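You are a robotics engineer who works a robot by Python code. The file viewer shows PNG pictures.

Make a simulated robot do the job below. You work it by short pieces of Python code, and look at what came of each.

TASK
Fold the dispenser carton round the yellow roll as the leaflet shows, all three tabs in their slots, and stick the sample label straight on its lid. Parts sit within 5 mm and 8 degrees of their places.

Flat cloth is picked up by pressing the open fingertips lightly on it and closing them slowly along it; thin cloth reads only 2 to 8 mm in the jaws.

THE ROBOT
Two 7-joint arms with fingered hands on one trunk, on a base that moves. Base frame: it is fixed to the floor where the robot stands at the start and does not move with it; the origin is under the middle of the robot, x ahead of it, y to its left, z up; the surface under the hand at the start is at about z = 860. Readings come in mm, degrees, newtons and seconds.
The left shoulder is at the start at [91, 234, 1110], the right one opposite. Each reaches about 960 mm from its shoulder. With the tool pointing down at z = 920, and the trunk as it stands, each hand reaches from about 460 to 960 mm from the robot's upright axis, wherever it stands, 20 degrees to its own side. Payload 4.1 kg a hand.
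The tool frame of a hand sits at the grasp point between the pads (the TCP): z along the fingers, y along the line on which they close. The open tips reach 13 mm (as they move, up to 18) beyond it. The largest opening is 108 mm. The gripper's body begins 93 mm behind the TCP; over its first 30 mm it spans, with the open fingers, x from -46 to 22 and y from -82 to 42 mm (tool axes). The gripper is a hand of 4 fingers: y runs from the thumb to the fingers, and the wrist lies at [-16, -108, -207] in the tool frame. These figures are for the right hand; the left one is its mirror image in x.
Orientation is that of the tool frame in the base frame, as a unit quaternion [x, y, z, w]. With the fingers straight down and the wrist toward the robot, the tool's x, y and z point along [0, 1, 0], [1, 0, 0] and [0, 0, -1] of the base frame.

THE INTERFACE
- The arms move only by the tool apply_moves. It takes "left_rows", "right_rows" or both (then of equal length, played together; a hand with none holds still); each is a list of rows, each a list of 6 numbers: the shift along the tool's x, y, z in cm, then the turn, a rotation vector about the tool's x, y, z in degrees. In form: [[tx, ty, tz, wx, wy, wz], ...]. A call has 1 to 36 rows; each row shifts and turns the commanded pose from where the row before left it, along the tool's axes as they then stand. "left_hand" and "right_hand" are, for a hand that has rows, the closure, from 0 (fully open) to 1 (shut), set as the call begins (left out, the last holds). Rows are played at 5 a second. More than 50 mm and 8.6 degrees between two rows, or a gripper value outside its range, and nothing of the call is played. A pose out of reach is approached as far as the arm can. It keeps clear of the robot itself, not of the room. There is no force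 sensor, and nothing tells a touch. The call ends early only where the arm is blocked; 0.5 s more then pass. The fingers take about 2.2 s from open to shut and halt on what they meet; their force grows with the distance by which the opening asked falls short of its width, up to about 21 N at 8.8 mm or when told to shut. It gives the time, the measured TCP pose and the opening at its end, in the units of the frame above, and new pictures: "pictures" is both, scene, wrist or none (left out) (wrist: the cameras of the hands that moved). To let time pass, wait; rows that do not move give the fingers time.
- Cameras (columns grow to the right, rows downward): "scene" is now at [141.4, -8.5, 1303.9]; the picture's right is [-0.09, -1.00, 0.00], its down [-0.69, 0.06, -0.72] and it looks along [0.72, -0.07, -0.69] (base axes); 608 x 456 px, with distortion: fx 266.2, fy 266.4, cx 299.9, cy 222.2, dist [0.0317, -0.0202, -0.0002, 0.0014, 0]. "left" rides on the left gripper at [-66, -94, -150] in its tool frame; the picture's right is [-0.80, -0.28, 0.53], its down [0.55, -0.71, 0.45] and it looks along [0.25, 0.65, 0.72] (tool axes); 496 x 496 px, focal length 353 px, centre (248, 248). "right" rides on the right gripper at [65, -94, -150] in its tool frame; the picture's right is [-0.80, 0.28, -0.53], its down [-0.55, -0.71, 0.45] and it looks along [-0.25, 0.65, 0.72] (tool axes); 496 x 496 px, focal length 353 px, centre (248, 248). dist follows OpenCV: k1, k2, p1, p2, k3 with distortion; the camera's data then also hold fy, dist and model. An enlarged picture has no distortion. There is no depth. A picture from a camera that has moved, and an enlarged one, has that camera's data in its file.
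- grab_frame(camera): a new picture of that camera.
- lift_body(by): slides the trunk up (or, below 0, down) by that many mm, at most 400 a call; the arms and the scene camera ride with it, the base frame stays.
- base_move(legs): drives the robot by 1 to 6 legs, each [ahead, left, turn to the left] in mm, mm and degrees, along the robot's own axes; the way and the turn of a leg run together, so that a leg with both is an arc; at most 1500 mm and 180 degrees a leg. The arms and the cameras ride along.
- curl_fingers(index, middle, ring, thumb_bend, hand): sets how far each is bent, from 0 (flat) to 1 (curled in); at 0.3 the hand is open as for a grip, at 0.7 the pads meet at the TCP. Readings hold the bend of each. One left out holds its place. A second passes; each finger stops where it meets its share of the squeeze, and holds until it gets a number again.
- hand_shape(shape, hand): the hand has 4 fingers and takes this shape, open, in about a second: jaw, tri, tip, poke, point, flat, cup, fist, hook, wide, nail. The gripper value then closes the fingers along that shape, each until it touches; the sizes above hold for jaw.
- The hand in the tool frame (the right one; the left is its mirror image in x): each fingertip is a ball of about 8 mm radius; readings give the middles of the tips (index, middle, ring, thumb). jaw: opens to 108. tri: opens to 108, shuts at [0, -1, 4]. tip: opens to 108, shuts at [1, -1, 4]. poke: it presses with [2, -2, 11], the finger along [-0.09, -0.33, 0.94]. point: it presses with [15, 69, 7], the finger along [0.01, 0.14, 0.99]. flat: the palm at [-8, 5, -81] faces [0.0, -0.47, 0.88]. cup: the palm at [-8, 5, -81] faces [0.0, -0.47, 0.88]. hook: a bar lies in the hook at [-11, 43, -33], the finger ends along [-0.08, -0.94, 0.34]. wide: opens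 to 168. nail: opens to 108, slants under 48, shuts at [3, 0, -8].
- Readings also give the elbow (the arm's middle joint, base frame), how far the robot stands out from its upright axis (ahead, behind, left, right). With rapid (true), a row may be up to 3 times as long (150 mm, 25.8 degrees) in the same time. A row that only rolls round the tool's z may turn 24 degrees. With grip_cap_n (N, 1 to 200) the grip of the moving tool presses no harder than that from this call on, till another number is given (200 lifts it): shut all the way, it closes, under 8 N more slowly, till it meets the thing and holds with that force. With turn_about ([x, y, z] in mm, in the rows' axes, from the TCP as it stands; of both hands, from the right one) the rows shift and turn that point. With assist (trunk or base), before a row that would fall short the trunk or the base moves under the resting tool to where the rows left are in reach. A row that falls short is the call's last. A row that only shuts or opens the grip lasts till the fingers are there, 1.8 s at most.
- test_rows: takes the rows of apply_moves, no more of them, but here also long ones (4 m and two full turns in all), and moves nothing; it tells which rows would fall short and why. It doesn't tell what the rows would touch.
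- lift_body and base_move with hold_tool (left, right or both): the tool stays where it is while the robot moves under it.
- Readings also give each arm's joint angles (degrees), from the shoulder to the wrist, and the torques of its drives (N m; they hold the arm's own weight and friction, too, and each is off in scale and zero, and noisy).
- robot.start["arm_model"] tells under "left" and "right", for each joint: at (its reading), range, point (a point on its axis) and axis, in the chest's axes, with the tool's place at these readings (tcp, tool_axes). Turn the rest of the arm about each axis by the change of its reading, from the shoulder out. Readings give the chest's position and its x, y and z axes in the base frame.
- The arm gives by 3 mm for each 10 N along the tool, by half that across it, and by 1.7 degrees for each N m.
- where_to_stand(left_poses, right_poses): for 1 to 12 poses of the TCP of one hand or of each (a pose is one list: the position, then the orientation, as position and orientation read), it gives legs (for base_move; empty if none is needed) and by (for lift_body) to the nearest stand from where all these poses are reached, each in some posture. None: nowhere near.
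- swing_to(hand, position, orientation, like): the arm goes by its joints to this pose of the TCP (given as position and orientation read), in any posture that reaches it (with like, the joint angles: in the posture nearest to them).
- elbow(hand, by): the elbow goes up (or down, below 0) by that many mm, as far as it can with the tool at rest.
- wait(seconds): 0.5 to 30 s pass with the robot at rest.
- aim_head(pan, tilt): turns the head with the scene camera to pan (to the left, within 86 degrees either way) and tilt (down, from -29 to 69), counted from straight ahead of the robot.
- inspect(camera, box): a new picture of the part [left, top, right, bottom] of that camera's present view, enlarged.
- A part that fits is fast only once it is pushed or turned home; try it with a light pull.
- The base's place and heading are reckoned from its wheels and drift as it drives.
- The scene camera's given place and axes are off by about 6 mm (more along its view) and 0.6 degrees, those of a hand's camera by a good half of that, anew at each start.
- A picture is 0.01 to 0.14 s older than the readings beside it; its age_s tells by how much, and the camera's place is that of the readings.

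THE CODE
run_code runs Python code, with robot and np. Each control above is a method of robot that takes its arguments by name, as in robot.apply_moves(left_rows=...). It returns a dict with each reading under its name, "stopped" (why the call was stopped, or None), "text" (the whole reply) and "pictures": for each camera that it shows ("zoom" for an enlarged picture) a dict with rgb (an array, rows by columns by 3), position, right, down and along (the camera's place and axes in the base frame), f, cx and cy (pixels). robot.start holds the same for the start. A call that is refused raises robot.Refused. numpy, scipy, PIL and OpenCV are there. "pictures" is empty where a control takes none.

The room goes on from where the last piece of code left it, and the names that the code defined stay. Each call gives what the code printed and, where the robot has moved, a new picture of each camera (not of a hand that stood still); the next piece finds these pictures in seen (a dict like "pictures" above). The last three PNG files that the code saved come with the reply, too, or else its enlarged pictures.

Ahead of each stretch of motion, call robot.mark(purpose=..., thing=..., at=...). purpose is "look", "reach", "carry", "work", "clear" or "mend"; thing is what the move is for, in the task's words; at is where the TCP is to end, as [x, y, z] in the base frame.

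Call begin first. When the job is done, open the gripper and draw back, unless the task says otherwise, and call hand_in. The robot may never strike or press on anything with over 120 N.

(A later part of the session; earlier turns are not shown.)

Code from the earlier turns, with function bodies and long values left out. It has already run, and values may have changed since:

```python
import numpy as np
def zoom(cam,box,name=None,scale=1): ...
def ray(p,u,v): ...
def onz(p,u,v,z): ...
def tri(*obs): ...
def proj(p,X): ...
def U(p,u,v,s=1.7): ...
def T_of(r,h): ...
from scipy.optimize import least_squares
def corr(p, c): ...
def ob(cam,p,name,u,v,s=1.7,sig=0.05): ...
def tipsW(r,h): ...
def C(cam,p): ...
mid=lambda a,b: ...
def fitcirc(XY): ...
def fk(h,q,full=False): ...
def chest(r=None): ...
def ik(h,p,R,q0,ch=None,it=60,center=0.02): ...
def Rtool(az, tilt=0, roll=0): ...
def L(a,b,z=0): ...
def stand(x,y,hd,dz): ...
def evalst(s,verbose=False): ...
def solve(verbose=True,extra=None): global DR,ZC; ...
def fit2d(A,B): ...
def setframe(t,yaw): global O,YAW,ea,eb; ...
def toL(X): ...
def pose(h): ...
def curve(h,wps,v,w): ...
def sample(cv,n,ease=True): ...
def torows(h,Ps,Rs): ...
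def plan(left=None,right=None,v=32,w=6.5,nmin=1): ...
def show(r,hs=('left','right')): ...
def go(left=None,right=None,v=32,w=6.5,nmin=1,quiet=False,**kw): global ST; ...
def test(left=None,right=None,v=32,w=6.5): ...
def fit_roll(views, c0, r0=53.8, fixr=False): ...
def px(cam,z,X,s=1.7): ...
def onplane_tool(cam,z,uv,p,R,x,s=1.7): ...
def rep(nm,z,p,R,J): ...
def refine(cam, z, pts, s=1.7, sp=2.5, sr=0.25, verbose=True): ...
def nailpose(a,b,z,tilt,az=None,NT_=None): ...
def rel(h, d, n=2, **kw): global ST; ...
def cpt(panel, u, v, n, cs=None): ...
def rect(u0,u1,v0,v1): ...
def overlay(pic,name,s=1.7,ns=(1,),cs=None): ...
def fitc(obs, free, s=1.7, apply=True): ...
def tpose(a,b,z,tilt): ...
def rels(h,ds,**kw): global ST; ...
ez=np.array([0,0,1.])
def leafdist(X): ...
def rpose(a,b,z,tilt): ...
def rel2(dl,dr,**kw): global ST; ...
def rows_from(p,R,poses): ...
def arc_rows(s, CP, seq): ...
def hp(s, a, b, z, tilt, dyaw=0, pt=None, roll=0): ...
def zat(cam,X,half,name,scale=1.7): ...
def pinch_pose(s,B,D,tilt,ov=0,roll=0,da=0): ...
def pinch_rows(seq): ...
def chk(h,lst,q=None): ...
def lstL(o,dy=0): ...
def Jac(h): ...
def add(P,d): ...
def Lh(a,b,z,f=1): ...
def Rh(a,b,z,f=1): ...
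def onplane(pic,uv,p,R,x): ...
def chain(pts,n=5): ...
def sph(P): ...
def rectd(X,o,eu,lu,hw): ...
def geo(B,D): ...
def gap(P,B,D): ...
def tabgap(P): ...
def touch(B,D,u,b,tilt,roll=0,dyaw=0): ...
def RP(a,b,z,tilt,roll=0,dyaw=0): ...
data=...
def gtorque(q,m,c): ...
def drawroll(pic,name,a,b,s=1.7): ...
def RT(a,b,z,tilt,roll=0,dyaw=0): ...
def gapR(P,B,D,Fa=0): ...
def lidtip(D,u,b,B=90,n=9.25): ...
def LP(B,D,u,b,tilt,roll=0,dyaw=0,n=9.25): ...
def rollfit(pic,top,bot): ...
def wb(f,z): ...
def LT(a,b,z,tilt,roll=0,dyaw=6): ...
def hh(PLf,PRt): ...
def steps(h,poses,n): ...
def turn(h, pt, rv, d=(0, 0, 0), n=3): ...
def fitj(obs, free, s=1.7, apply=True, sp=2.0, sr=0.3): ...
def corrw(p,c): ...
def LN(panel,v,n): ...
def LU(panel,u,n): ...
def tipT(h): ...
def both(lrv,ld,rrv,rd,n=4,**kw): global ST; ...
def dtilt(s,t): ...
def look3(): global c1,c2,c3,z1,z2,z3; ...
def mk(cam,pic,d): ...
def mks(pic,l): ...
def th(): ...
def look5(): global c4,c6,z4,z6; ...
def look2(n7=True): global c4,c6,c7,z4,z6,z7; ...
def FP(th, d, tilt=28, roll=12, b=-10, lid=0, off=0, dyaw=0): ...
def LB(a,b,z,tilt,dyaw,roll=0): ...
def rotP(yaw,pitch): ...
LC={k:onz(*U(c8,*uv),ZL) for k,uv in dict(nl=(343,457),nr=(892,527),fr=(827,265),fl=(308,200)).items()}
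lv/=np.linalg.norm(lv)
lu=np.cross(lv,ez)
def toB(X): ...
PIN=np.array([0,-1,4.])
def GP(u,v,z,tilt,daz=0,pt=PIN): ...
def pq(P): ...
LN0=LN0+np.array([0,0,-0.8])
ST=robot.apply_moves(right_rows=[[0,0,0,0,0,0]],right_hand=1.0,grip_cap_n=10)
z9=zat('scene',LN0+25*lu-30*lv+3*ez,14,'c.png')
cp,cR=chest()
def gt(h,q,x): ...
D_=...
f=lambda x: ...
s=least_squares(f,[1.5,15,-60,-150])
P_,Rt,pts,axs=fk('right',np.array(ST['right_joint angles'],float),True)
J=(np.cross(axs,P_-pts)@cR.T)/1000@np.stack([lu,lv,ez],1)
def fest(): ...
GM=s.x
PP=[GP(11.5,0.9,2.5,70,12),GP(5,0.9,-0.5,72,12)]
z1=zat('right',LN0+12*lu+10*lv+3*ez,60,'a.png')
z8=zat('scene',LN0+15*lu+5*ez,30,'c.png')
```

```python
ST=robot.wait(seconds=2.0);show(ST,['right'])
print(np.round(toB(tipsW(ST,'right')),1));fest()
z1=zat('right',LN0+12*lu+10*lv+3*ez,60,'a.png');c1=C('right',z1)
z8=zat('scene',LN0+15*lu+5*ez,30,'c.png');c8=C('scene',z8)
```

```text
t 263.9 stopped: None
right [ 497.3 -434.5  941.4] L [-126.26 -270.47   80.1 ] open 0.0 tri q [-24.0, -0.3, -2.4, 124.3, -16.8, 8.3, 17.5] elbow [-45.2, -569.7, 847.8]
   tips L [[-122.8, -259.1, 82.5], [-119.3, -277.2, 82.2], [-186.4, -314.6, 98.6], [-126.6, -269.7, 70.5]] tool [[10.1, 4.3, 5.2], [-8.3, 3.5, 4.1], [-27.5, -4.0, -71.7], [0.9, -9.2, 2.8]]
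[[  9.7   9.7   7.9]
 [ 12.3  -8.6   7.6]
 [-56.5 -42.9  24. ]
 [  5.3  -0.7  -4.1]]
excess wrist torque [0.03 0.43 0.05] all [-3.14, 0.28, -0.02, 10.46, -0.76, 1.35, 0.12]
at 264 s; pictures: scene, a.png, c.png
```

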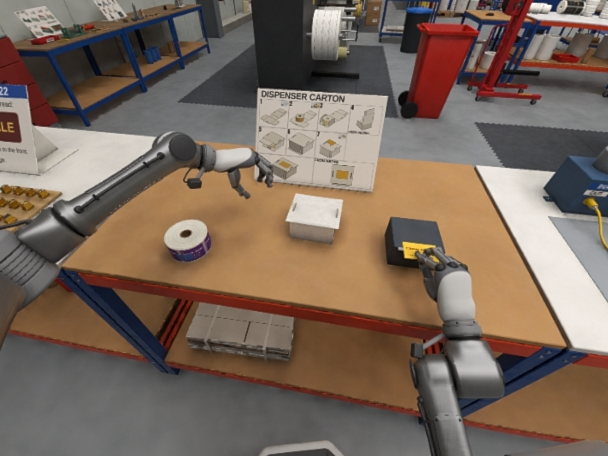

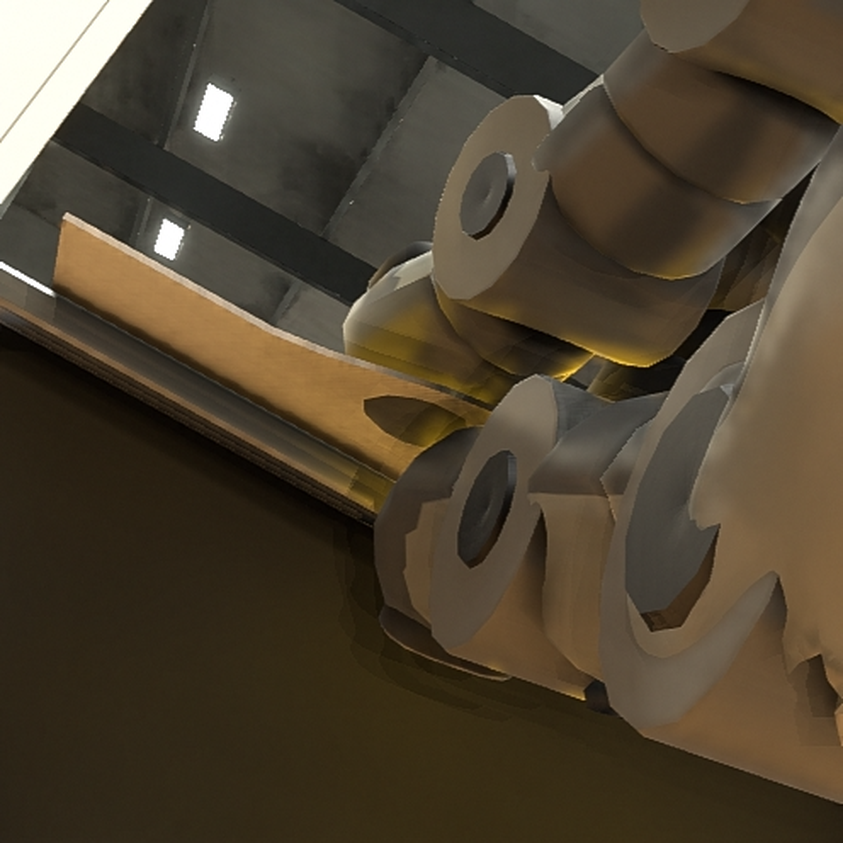

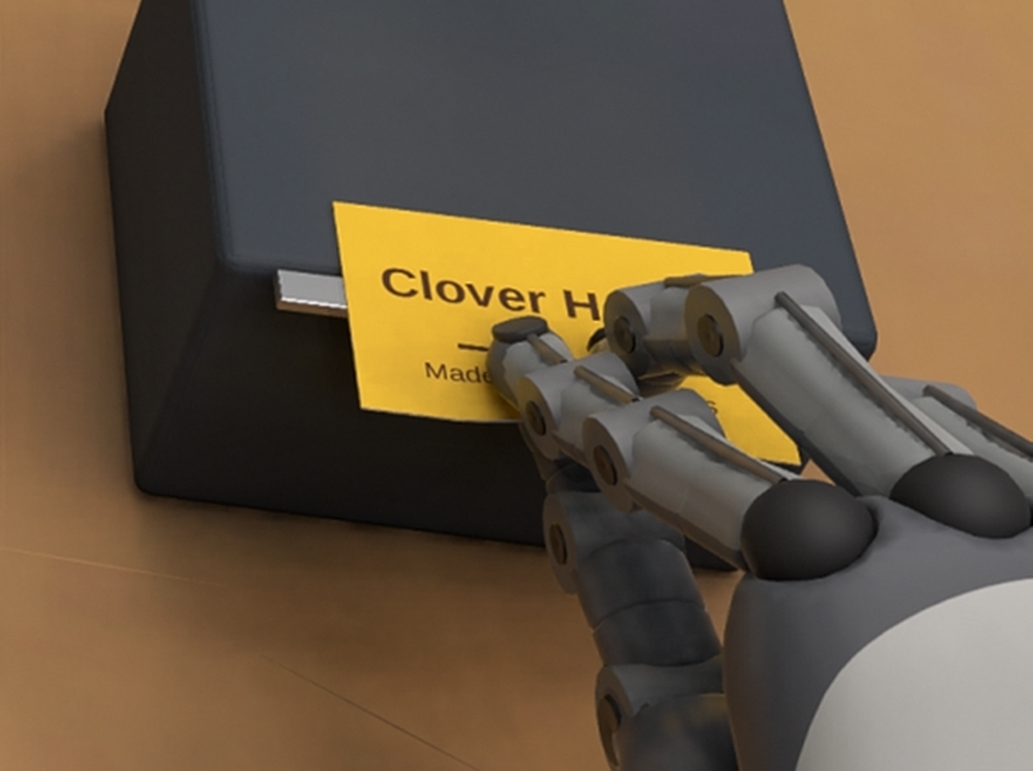

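```python
G3=GP(15+4.2,0.5,0,72,12)   # 4.2 mm: the command stands that far behind the reading
robot.mark(purpose='mend',thing='sample label (pinch slipped, take it deeper)',at=[float(x) for x in GP(15,0.5,0,72,12)[0]])
p,R=pose('right')
d=G3[0]-p
ST=robot.apply_moves(right_rows=[[*map(float,R.T@(4*lu-1.5*ez)/10),0,0,0],[0,0,0,0,0,0],[0,0,0,0,0,0]]+[[*map(float,R.T@(d-4*lu+1.5*ez)/20),0,0,0]]*2,right_hand=0.88,grip_cap_n=200)
show(ST,['right']);print(np.round(toB(tipsW(ST,'right')),1),toB(pose('right')[0]+pose('right')[1]@PIN));fest()
z1=zat('right',LN0+12*lu+10*lv+3*ez,60,'a.png');c1=C('right',z1)
z8=zat('scene',LN0+15*lu+5*ez,30,'c.png');c8=C('scene',z8)
```

```text
t 265.4 stopped: None
right [ 502.5 -431.1  937.5] L [-120.76 -267.58   76.2 ] open 20.1 tri q [-22.8, -0.3, -2.2, 123.1, -16.7, 8.1, 17.3] elbow [-38.0, -566.0, 846.6]
   tips L [[-115.4, -257.0, 89.2], [-110.6, -274.9, 88.6], [-171.8, -309.9, 87.4], [-124.1, -269.2, 57.5]] tool [[8.8, 14.8, 3.5], [-9.7, 14.2, 3.7], [-27.7, -8.1, -60.7], [-0.7, -18.9, 2.3]]
[[ 17.1  11.4  14.6]
 [ 21.1  -6.7  14. ]
 [-41.6 -38.9  12.8]
 [  7.9  -0.4 -17.1]] [14.72  1.84 -0.59]
excess wrist torque [ 0.05 -0.14 -0.17] all [-0.14, 0.14, 1.25, 9.69, -0.74, 0.78, -0.1]
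at 266 s; pictures: scene, right, a.png, c.png
```

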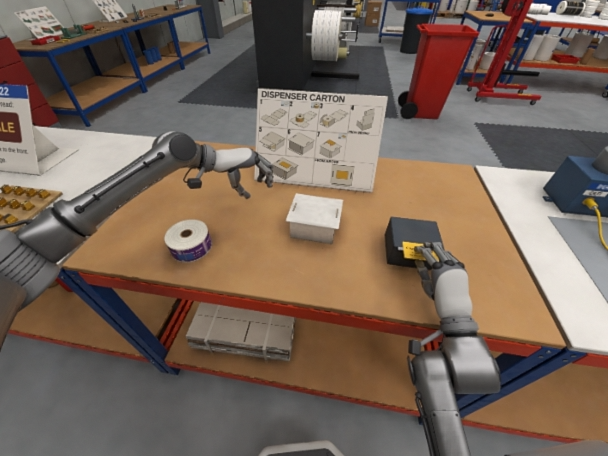

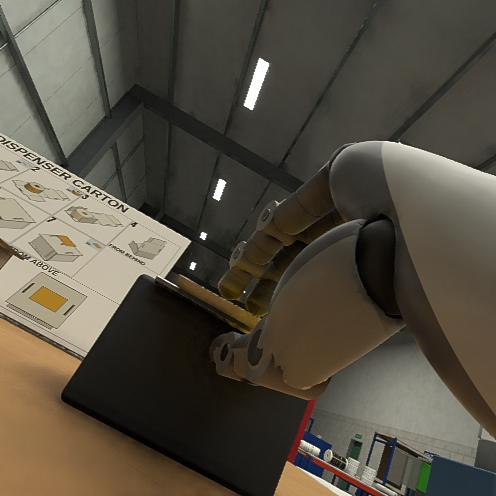

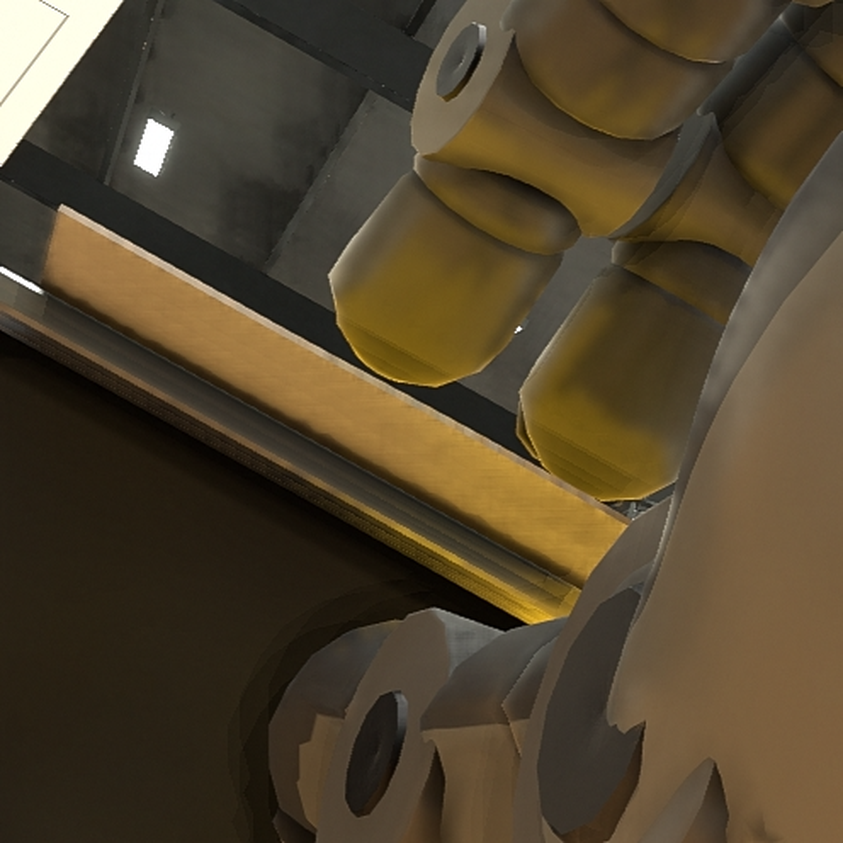

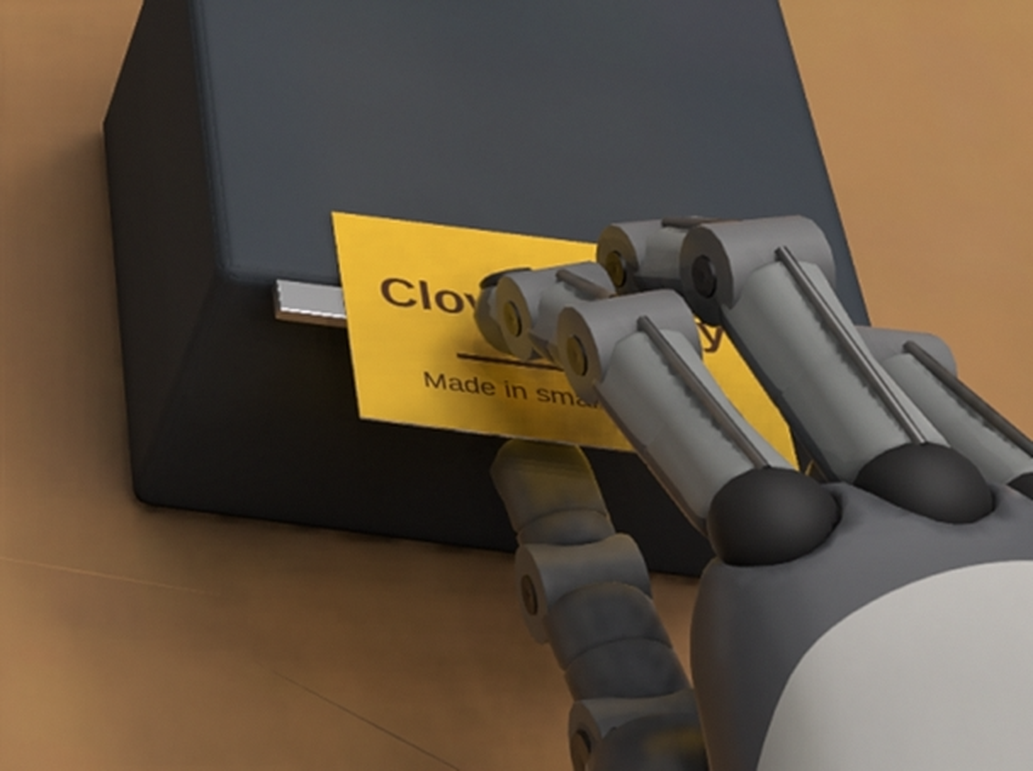

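```python
p,R=pose('right')
robot.mark(purpose='reach',thing='sample label',at=[float(x) for x in p+1.5*ez])
ST=robot.apply_moves(right_rows=[[*map(float,R.T@(1.5*ez)/10),0,0,0]]+[[0,0,0,0,0,0]]*3,right_hand=1.0,grip_cap_n=200)
print(np.round(toB(tipsW(ST,'right')),1),ST['right_fingertips']);fest()
PP=[GP(15,1.8,6,68,12),GP(10.5,1.8,10,65,12),GP(6.5,1.8,13,64,12)]
robot.mark(purpose='work',thing='sample label (pull it off the peel plate)',at=[float(x) for x in PP[-1][0]])
go(right=PP,v=2.5,w=2)
print(np.round(toB(tipsW(ST,'right')),1));fest()
z1=zat('right',LN0+12*lu+10*lv+6*ez,60,'a.png');c1=C('right',z1)
z8=zat('scene',LN0+15*lu+5*ez,30,'c.png');c8=C('scene',z8)
```

```text
[[ 14.7  11.9   6.3]
 [ 17.4  -5.7   5.6]
 [-41.8 -37.5  14.5]
 [ 11.3   3.6  -5.9]] [[8.6, 4.7, 4.2], [-9.2, 3.6, 3.4], [-27.7, -8.1, -60.7], [1.2, -8.5, 3.2]]
excess wrist torque [ 0.11 -0.03 -0.18] all [0.91, 0.14, 1.45, 9.89, -0.68, 0.89, -0.11]
t 269.3 stopped: None
right [ 499.3 -433.9  943.4] L [-124.21 -270.06   82.1 ] open 0.1 tri q [-23.4, 3.8, -4.8, 130.2, -17.8, -7.0, 20.5] elbow [-37.9, -594.5, 850.1]
   tips L [[-123.0, -259.8, 81.6], [-119.2, -276.5, 81.9], [-180.6, -312.7, 109.7], [-124.9, -269.2, 72.3]] tool [[9.6, 1.2, 3.6], [-7.5, 1.3, 2.9], [-26.7, -4.3, -70.9], [1.0, -9.0, 4.0]]
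   err right [ 4.62 -1.74 -8.15] [0.09 0.45 0.14] rows 8
[[  9.4   8.9   7. ]
 [ 12.4  -7.9   7.3]
 [-50.6 -41.2  35.1]
 [  7.1  -0.3  -2.3]]
excess wrist torque [-0.76  3.22  0.13] all [3.67, 1.57, 2.03, 19.1, -1.59, 4.18, 0.2]
at 269 s; pictures: scene, right, a.png, c.png
```

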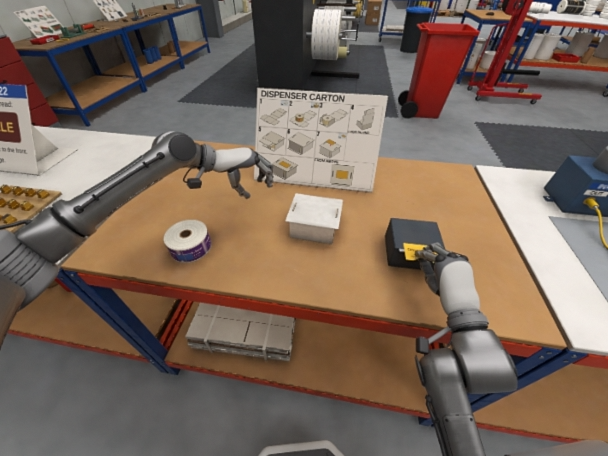

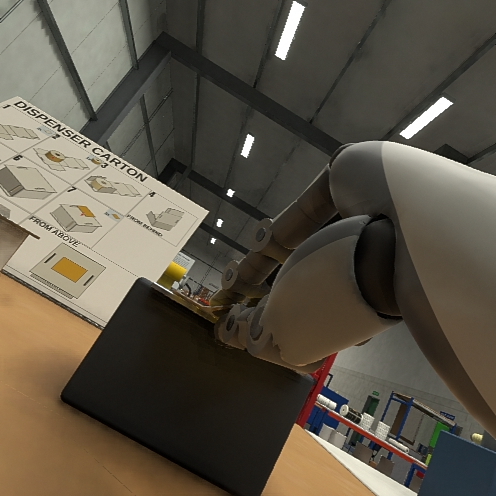

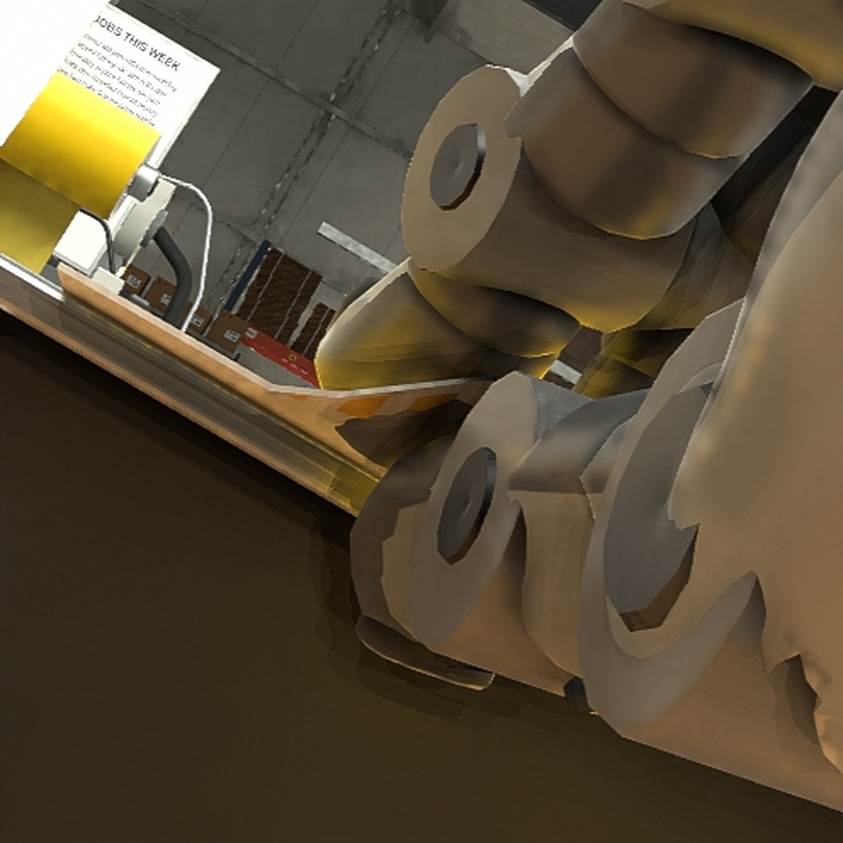

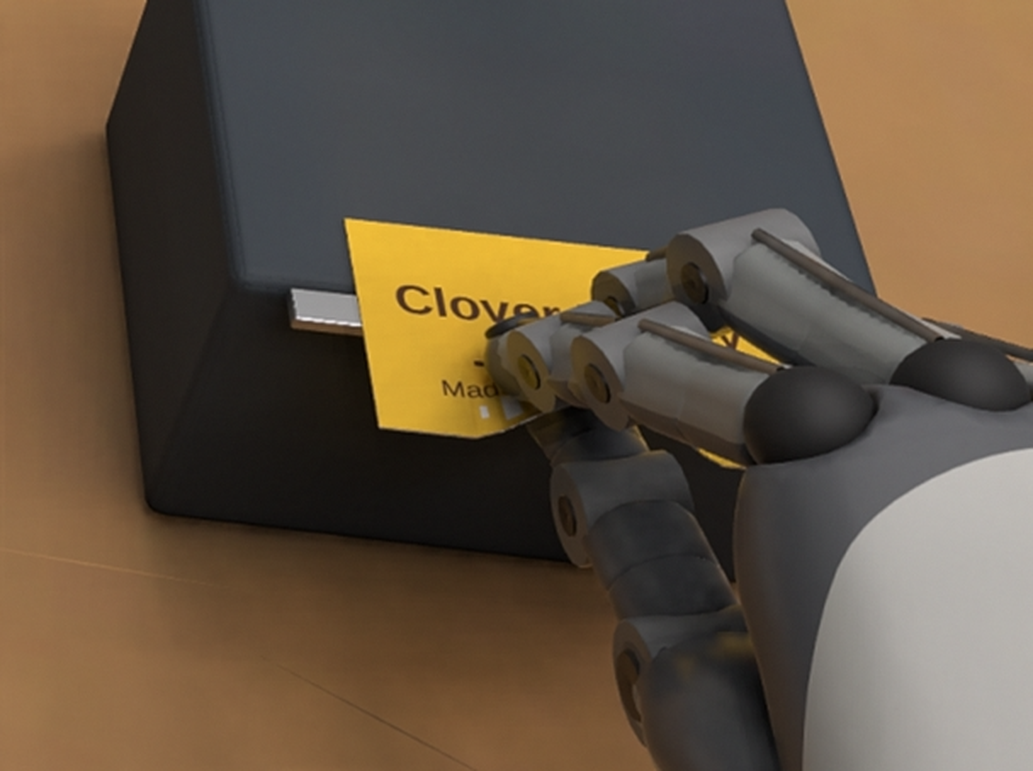

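```python
rel2(None,[2*ez+1.2*lu]*5)
print(np.round(toB(tipsW(ST,'right')),1));fest()
z1=zat('right',LN0+12*lu+10*lv+6*ez,60,'a.png');c1=C('right',z1)
z8=zat('scene',LN0+15*lu+5*ez,30,'c.png');c8=C('scene',z8)
```

```text
t 270.8 stopped: None
right [ 504.4 -434.   952.1] L [-119.14 -270.65   90.8 ] open 0.1 tri q [-22.2, 4.8, -4.7, 131.2, -17.6, -9.4, 21.0] elbow [-26.2, -599.1, 850.6]
   tips L [[-117.1, -260.6, 90.9], [-114.2, -277.1, 90.6], [-175.5, -313.1, 118.6], [-119.8, -269.8, 81.0]] tool [[9.2, 2.1, 4.0], [-7.5, 1.3, 2.9], [-26.7, -4.3, -70.9], [1.0, -9.0, 4.0]]
[[ 15.3   7.9  16.3]
 [ 17.5  -8.7  16. ]
 [-45.5 -41.9  44. ]
 [ 12.1  -1.1   6.4]]
excess wrist torque [-0.79  3.42  0.11] all [4.43, 2.16, 2.63, 19.22, -1.62, 4.38, 0.18]
at 271 s; pictures: scene, right, a.png, c.png
```

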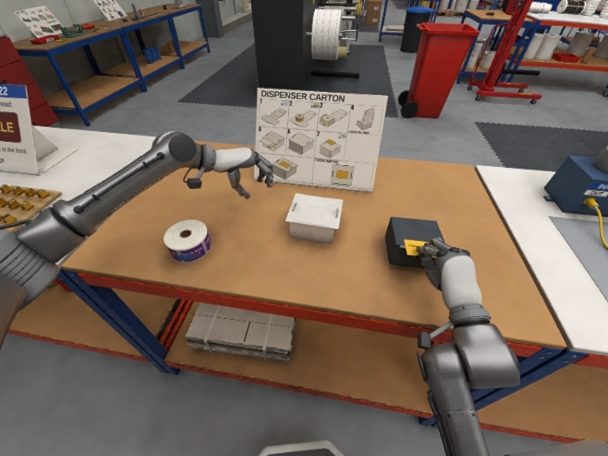

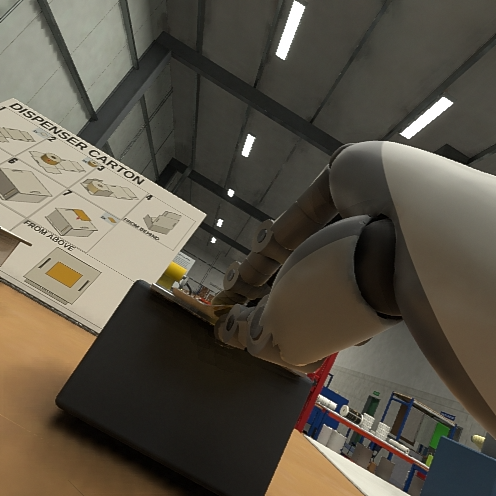

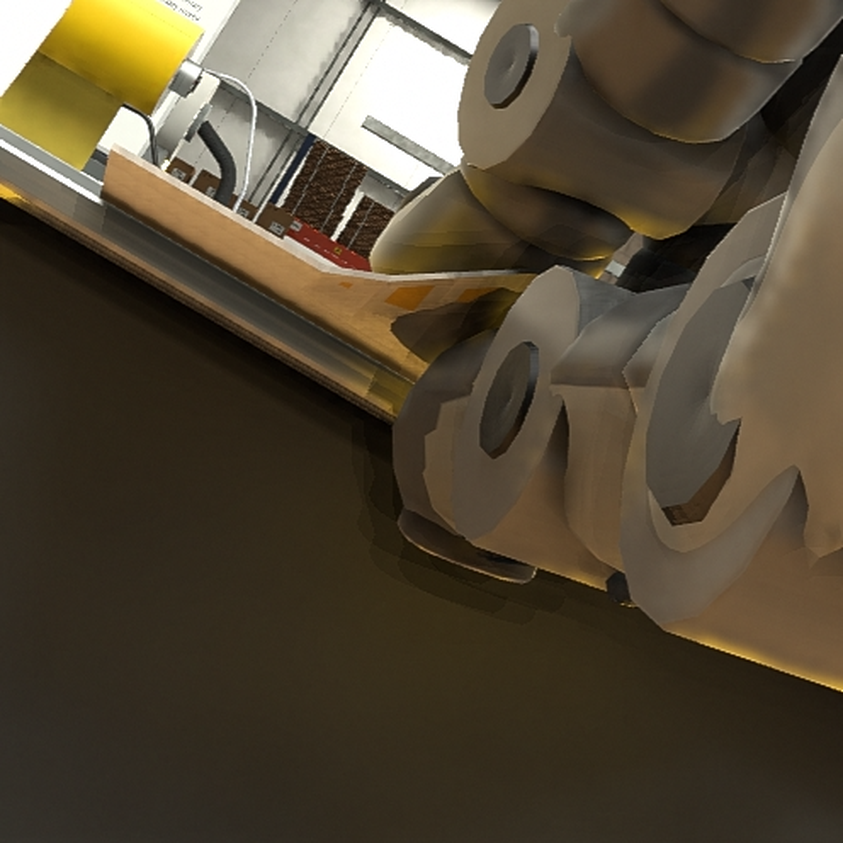

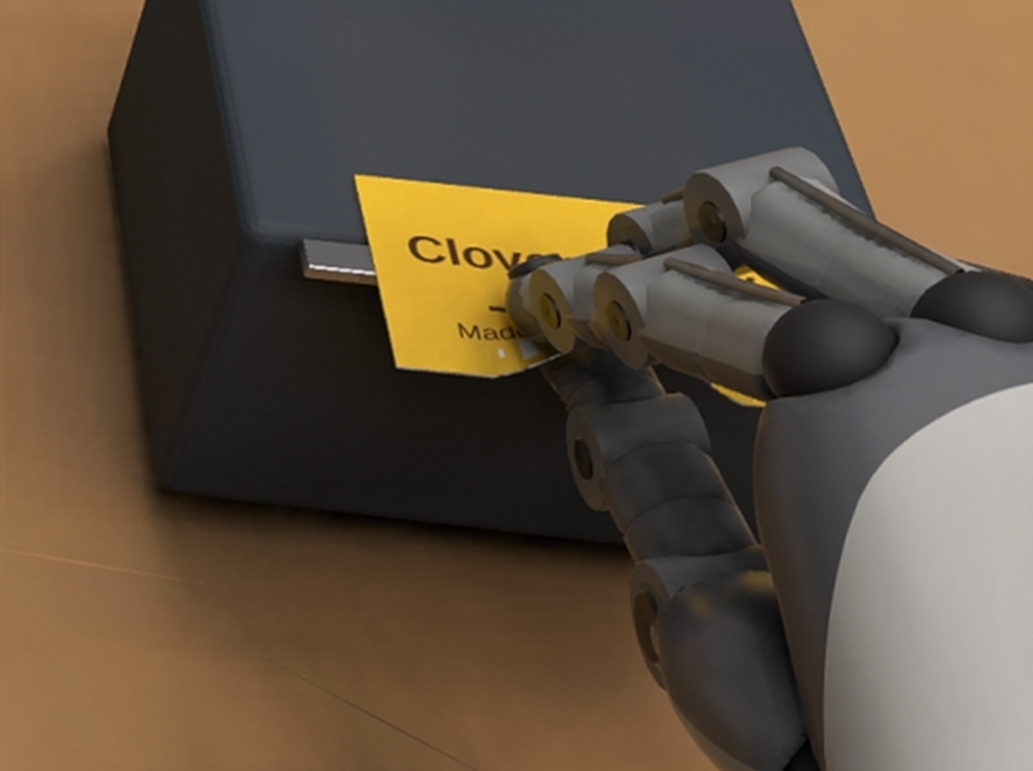

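```python
import inspect as _i
zat('scene',LN0+40*lu,60,'a.png')
g=robot.grab_frame(camera='right')['pictures']['right']
from PIL import Image
Image.fromarray(g['rgb']).resize((992,992),Image.LANCZOS).save('b.png')
g=robot.grab_frame(camera='left')['pictures']['left']
Image.fromarray(g['rgb']).resize((992,992),Image.LANCZOS).save('c.png')
```

```text
at 271 s; pictures: a.png, b.png, c.png
```

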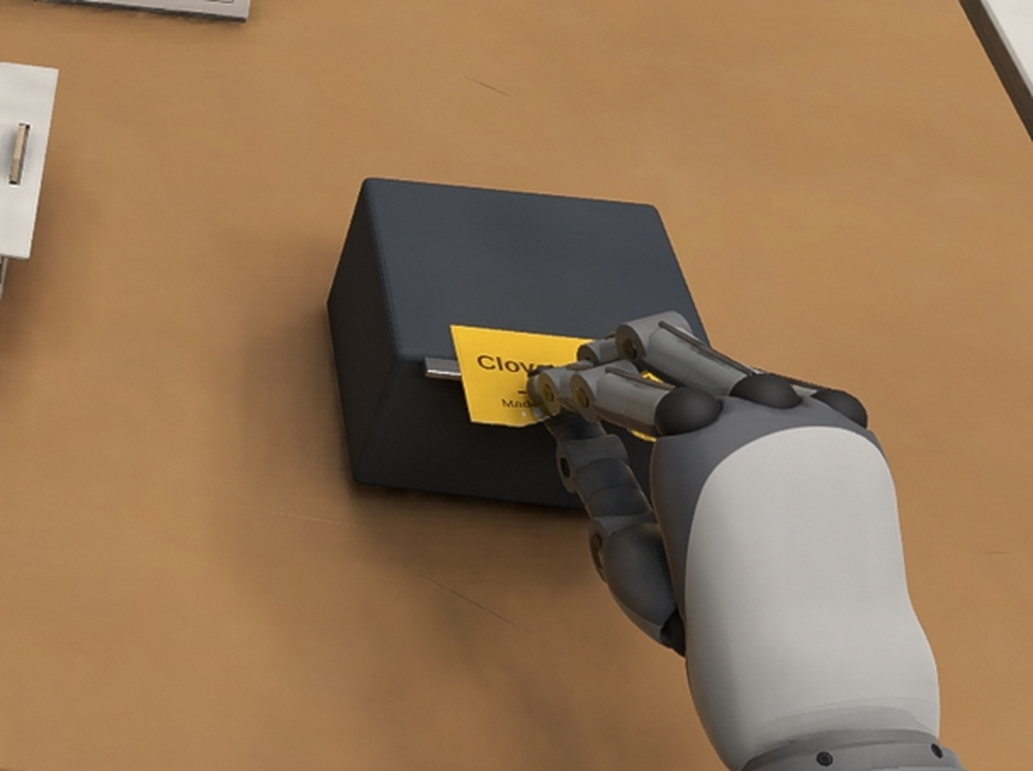

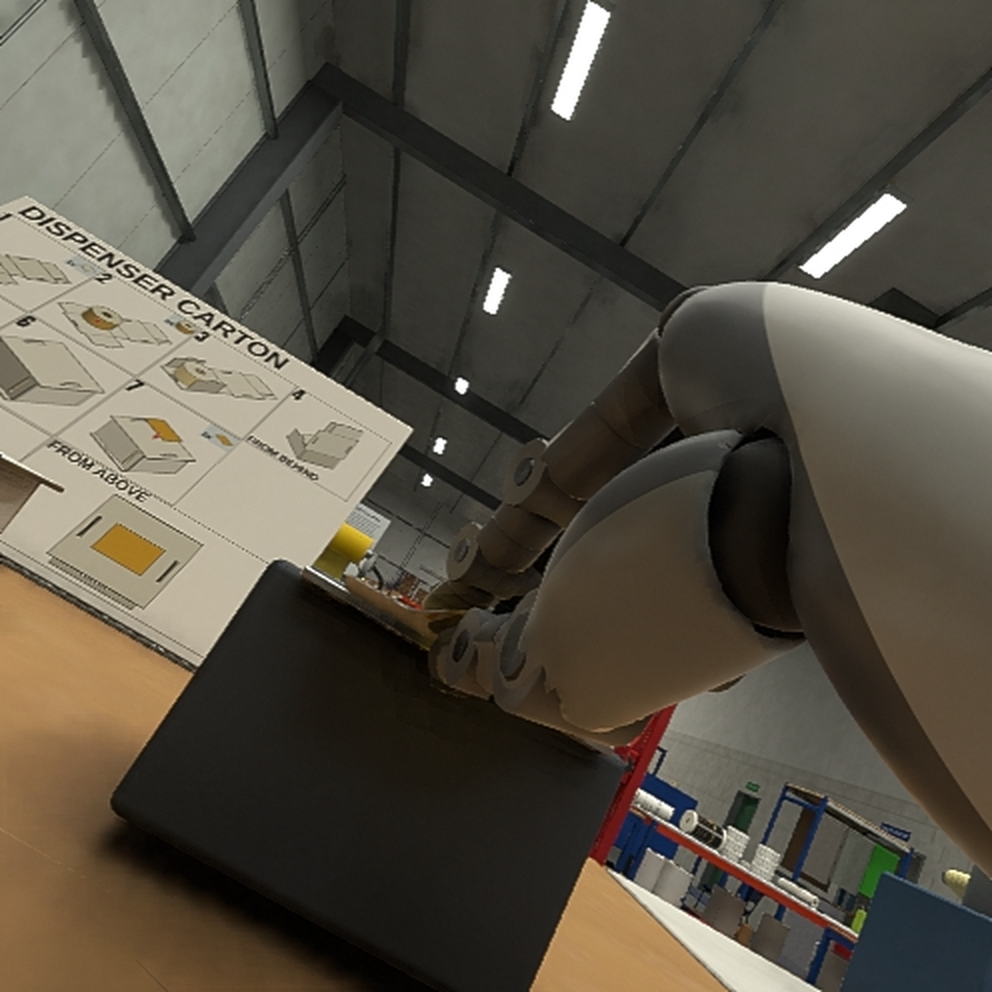

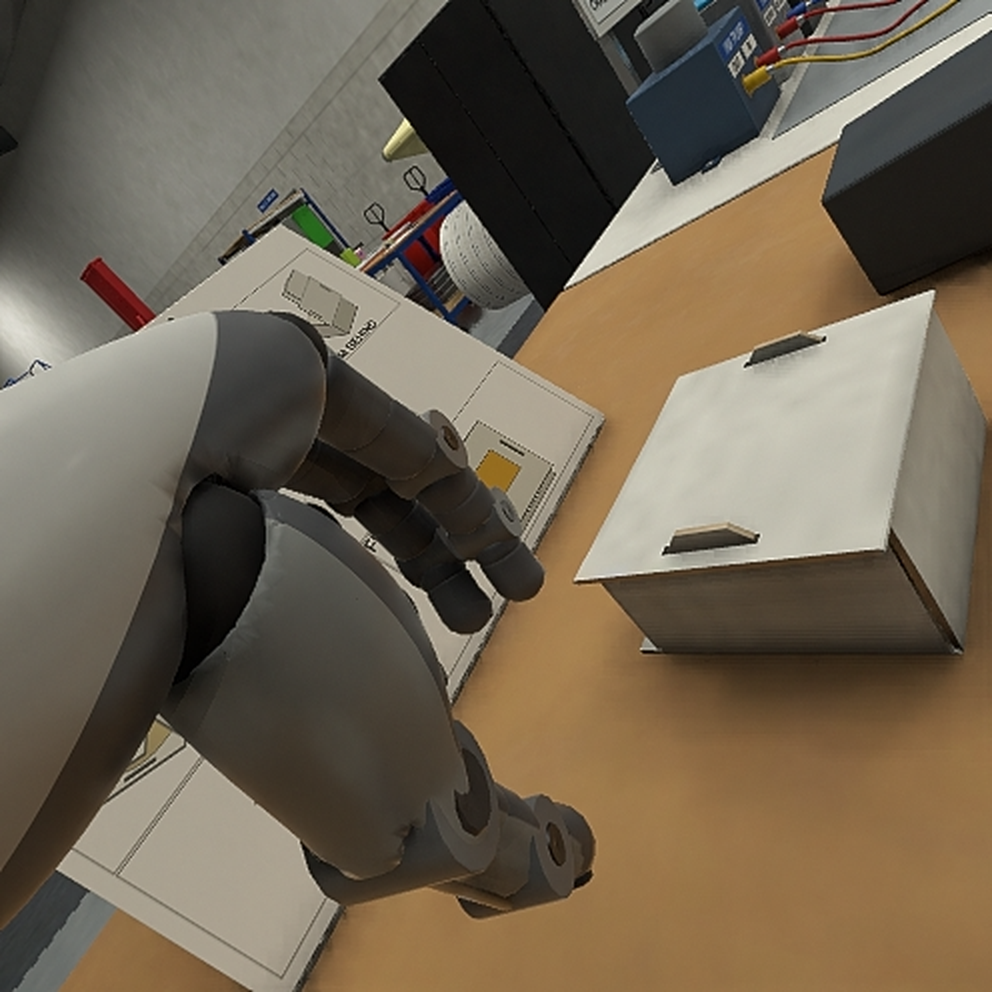

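```python
zoom('right',[140,260,260,380],'a.png',1.9)
zat('scene',LN0+22*lu+10*ez,26,'b.png',1.7)
zoom('right',[230,310,330,410],'c.png',1.9)
```

```text
at 271 s; pictures: a.png, b.png, c.png
```

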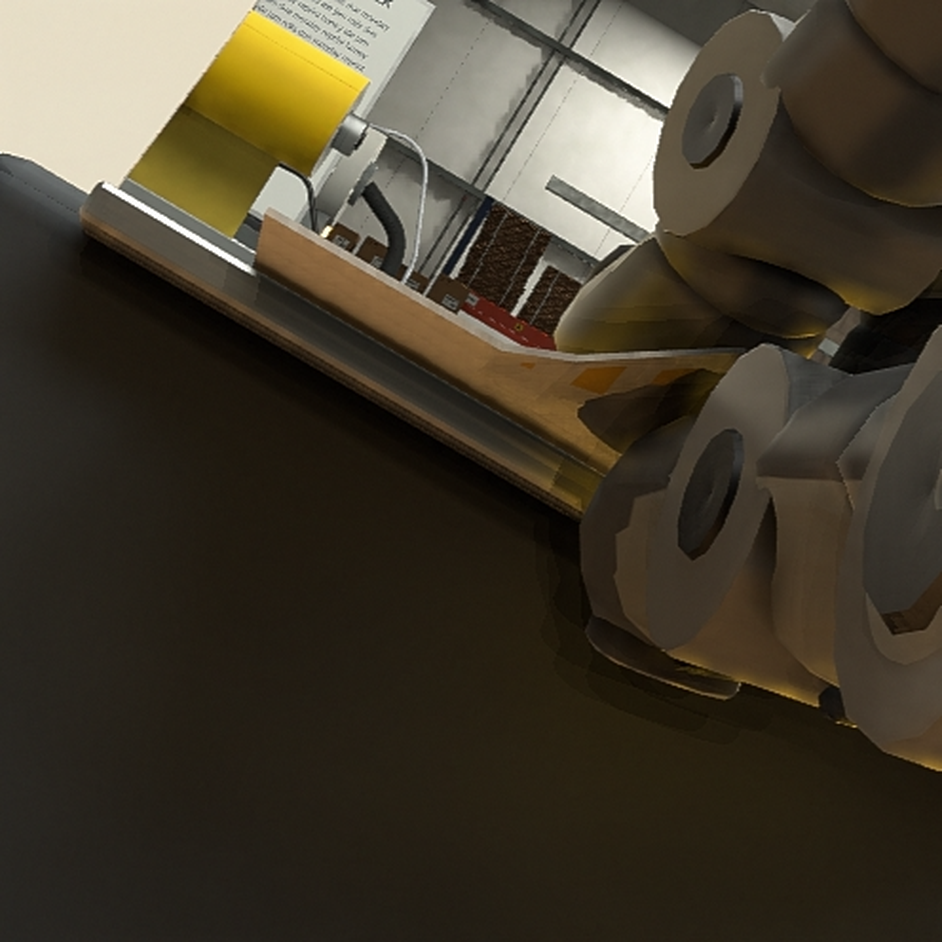

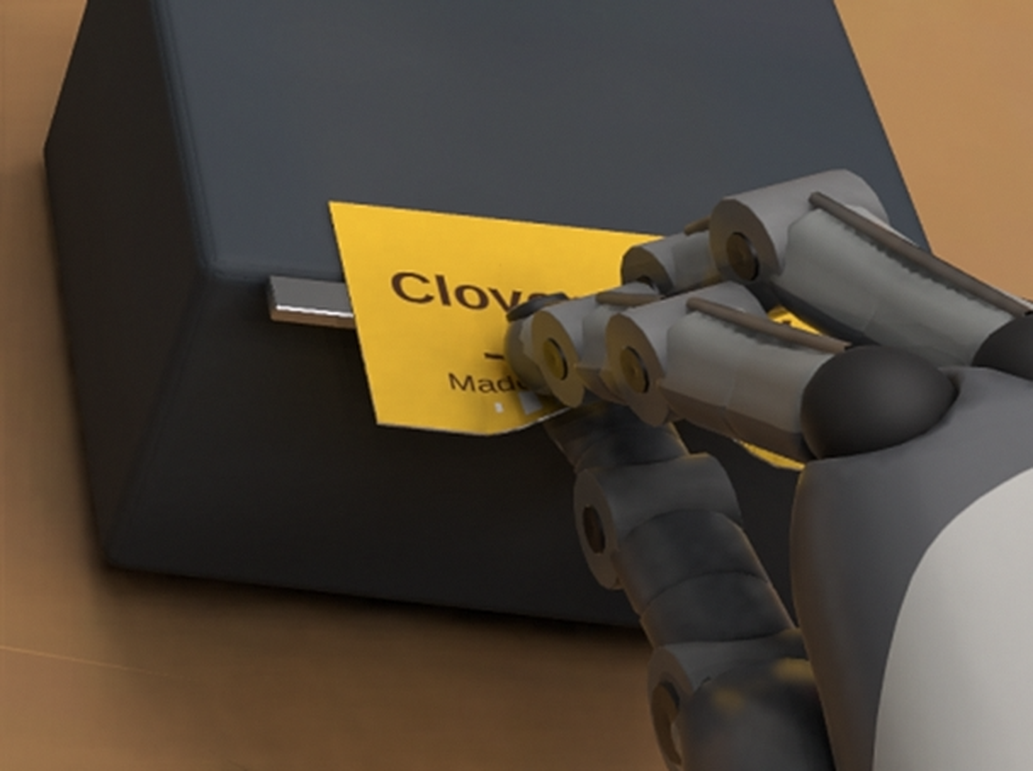

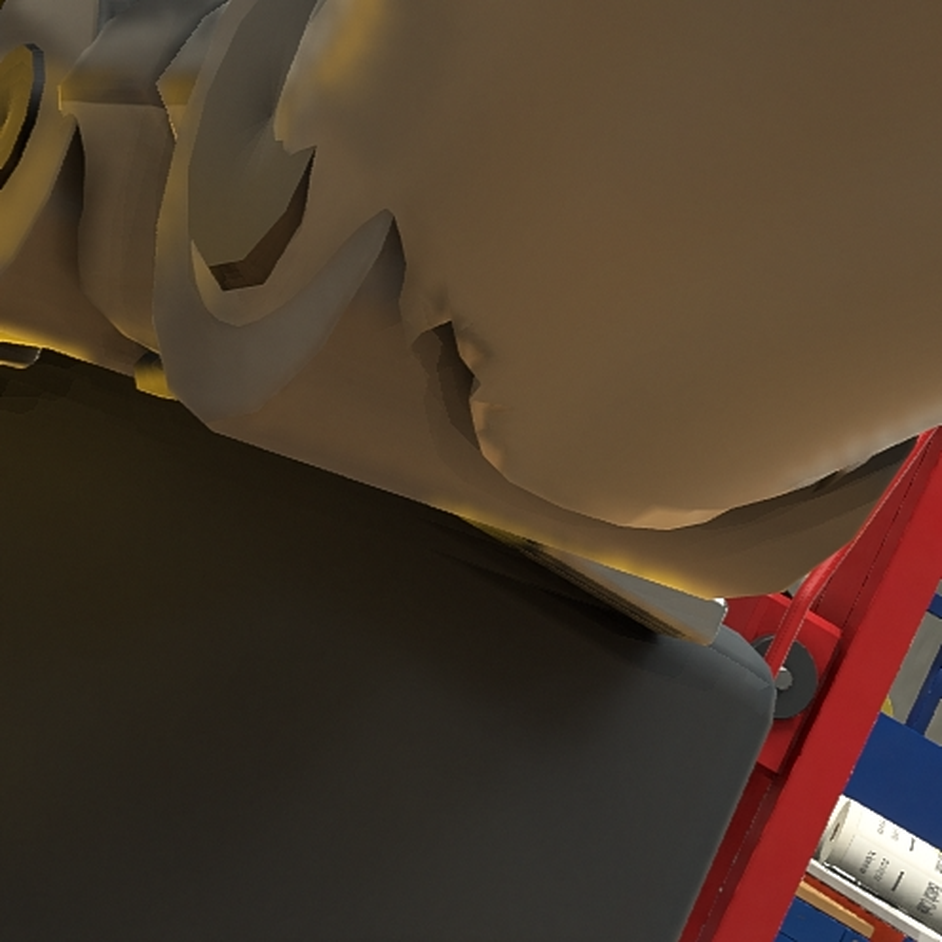

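```python
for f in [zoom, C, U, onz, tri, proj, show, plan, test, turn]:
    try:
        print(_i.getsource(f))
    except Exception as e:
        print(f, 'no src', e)
print(LC, toB(LC))
```

```text
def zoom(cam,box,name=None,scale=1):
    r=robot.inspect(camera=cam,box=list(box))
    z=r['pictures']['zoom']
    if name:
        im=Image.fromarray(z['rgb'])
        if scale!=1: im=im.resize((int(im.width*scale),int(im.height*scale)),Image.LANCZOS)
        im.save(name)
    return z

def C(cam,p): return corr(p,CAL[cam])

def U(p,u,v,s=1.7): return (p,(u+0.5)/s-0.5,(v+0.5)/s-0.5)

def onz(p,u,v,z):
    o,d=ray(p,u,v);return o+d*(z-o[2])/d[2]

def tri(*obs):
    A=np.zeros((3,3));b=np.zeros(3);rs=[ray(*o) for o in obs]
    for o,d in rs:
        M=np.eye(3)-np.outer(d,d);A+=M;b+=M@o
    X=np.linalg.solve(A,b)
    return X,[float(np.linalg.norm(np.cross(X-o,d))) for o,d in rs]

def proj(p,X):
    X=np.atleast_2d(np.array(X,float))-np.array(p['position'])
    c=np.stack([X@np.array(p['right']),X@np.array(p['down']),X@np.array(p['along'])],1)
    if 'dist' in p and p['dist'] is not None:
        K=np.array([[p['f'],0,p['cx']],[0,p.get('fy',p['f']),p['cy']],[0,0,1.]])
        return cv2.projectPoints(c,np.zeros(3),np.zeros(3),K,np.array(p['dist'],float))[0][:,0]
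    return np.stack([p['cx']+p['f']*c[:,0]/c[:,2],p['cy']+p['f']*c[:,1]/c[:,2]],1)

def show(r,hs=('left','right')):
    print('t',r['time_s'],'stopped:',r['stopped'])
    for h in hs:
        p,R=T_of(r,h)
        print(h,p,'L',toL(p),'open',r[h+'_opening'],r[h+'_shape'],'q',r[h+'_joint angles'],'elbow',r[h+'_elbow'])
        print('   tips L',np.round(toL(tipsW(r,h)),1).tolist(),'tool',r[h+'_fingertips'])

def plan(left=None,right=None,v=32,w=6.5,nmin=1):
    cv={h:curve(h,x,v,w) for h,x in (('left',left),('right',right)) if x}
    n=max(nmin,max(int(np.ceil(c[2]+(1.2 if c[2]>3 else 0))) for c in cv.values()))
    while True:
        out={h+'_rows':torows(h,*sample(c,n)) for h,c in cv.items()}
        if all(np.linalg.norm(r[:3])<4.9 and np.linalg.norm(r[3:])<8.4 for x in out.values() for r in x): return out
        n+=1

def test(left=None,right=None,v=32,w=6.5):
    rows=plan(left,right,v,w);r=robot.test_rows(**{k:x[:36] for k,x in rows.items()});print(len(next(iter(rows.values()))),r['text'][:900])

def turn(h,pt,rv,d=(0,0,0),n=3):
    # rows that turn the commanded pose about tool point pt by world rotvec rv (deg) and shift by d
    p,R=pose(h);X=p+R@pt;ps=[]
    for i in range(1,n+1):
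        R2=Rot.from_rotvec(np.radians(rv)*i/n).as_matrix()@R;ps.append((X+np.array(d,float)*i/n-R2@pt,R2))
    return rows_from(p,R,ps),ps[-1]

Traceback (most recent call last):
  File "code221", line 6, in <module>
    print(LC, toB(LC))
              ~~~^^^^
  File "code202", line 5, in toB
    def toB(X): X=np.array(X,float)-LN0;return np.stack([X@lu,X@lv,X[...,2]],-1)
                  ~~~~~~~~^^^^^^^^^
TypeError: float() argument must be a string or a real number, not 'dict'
at 271 s; pictures: none, as the robot has not moved
```

```python
print({k:np.round(toB(v),1) for k,v in LC.items()})
pw=C('right',zoom('right',[140,260,260,380]))
ps=C('scene',zat('scene',LN0+22*lu+10*ez,26,'b.png',1.7))
for nm,a,b in [('near-left',(378,424),(270,209)),('kink',(488,436),(497,349)),('plate left front top',(272,306),(101,184))]:
    X,e=tri(U(ps,*a),U(pw,*b,1.9));print(nm,np.round(toB(X),1),np.round(e,2))
def pl(o1,o2):
    o,d1=ray(*o1);o,d2=ray(*o2);n=np.cross(d1,d2);return n/np.linalg.norm(n)
n1=pl(U(ps,488,436),U(ps,565,408));n2=pl(U(pw,530,354,1.9),U(pw,745,348,1.9))
d=np.cross(n1,n2);d/=np.linalg.norm(d);print('edge dir',np.round([d@lu,d@lv,d[2]],3))
print('tips',np.round(toB(tipsW(ST,'right')),1))
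for z in (0,3,6,9):
    print(z,'far-left',np.round(toB(onz(*U(ps,330,203),LN0[2]+z)),1))
```

```text
{'nl': array([-0.1, 38. ,  0.8]), 'nr': array([  0.1, -38. ,   0.8]), 'fr': array([ 50.2, -38.1,   0.8]), 'fl': array([50.4, 37.9,  0.8])}
near-left [ 0.8 35.3 11.5] [0.73 0.73]
kink [ 1.6 18.9 11.2] [0.82 0.82]
plate left front top [25.3 48.   8.7] [0.59 0.59]
edge dir [ 0.19 -0.83  0.52]
tips [[ 15.3   7.9  16.3]
 [ 17.5  -8.7  16. ]
 [-45.5 -41.9  44. ]
 [ 12.1  -1.1   6.4]]
0 far-left [58.4 32.6  0. ]
3 far-left [55.5 33.7  3. ]
6 far-left [52.6 34.8  6. ]
9 far-left [49.6 35.9  9. ]
at 271 s; pictures: b.png
```

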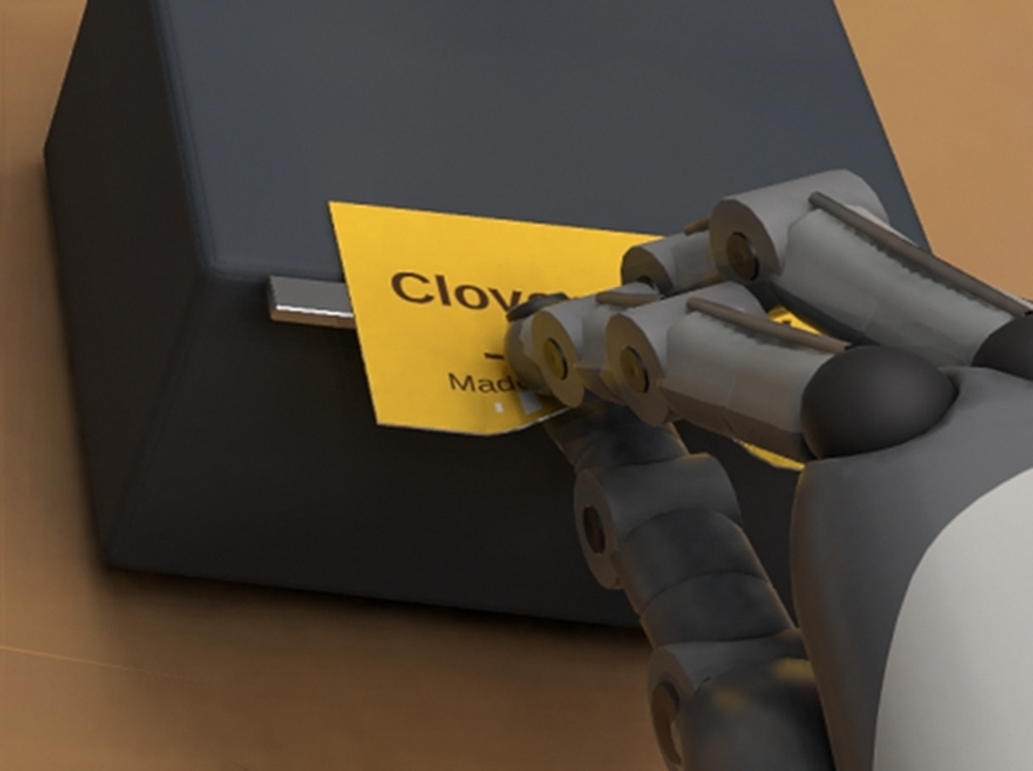

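```python
z0=LN0[2]+11.3
for nm,a in [('nl',(378,424)),('kinkL',(488,436)),('kinkR',(765,463)),('r',(800,468))]:
    print(nm,np.round(toB(onz(*U(ps,*a),z0)),1))
for a in [(270,209),(497,349),(560,356),(650,354),(745,348)]:
    o,d=ray(*U(pw,*a,1.9));os_,_=ray(*U(ps,488,436))
    nn=n1 if a[0]>500 else pl(U(ps,378,424),U(ps,488,436))
    t=(os_-o)@nn/(d@nn);print(a,np.round(toB(o+t*d),1))
zoom('right',[180,290,240,330],'a.png',2.0)
p2=zat('scene',LN0+5*lu+12*ez,16,'b.png',1.7)
```

```text
nl [ 1.3 34.4 11.3]
kinkL [ 1.7 18.  11.3]
kinkR [  3.5 -23.1  11.3]
r [  3.4 -28.2  11.3]
(270, 209) [ 1.3 36.  11.3]
(497, 349) [ 2.  19.6 11. ]
(560, 356) [ 2.2 16.  12.6]
(650, 354) [ 3.3 11.1 15.6]
(745, 348) [ 4.3  6.  19. ]
at 271 s; pictures: a.png, b.png
```

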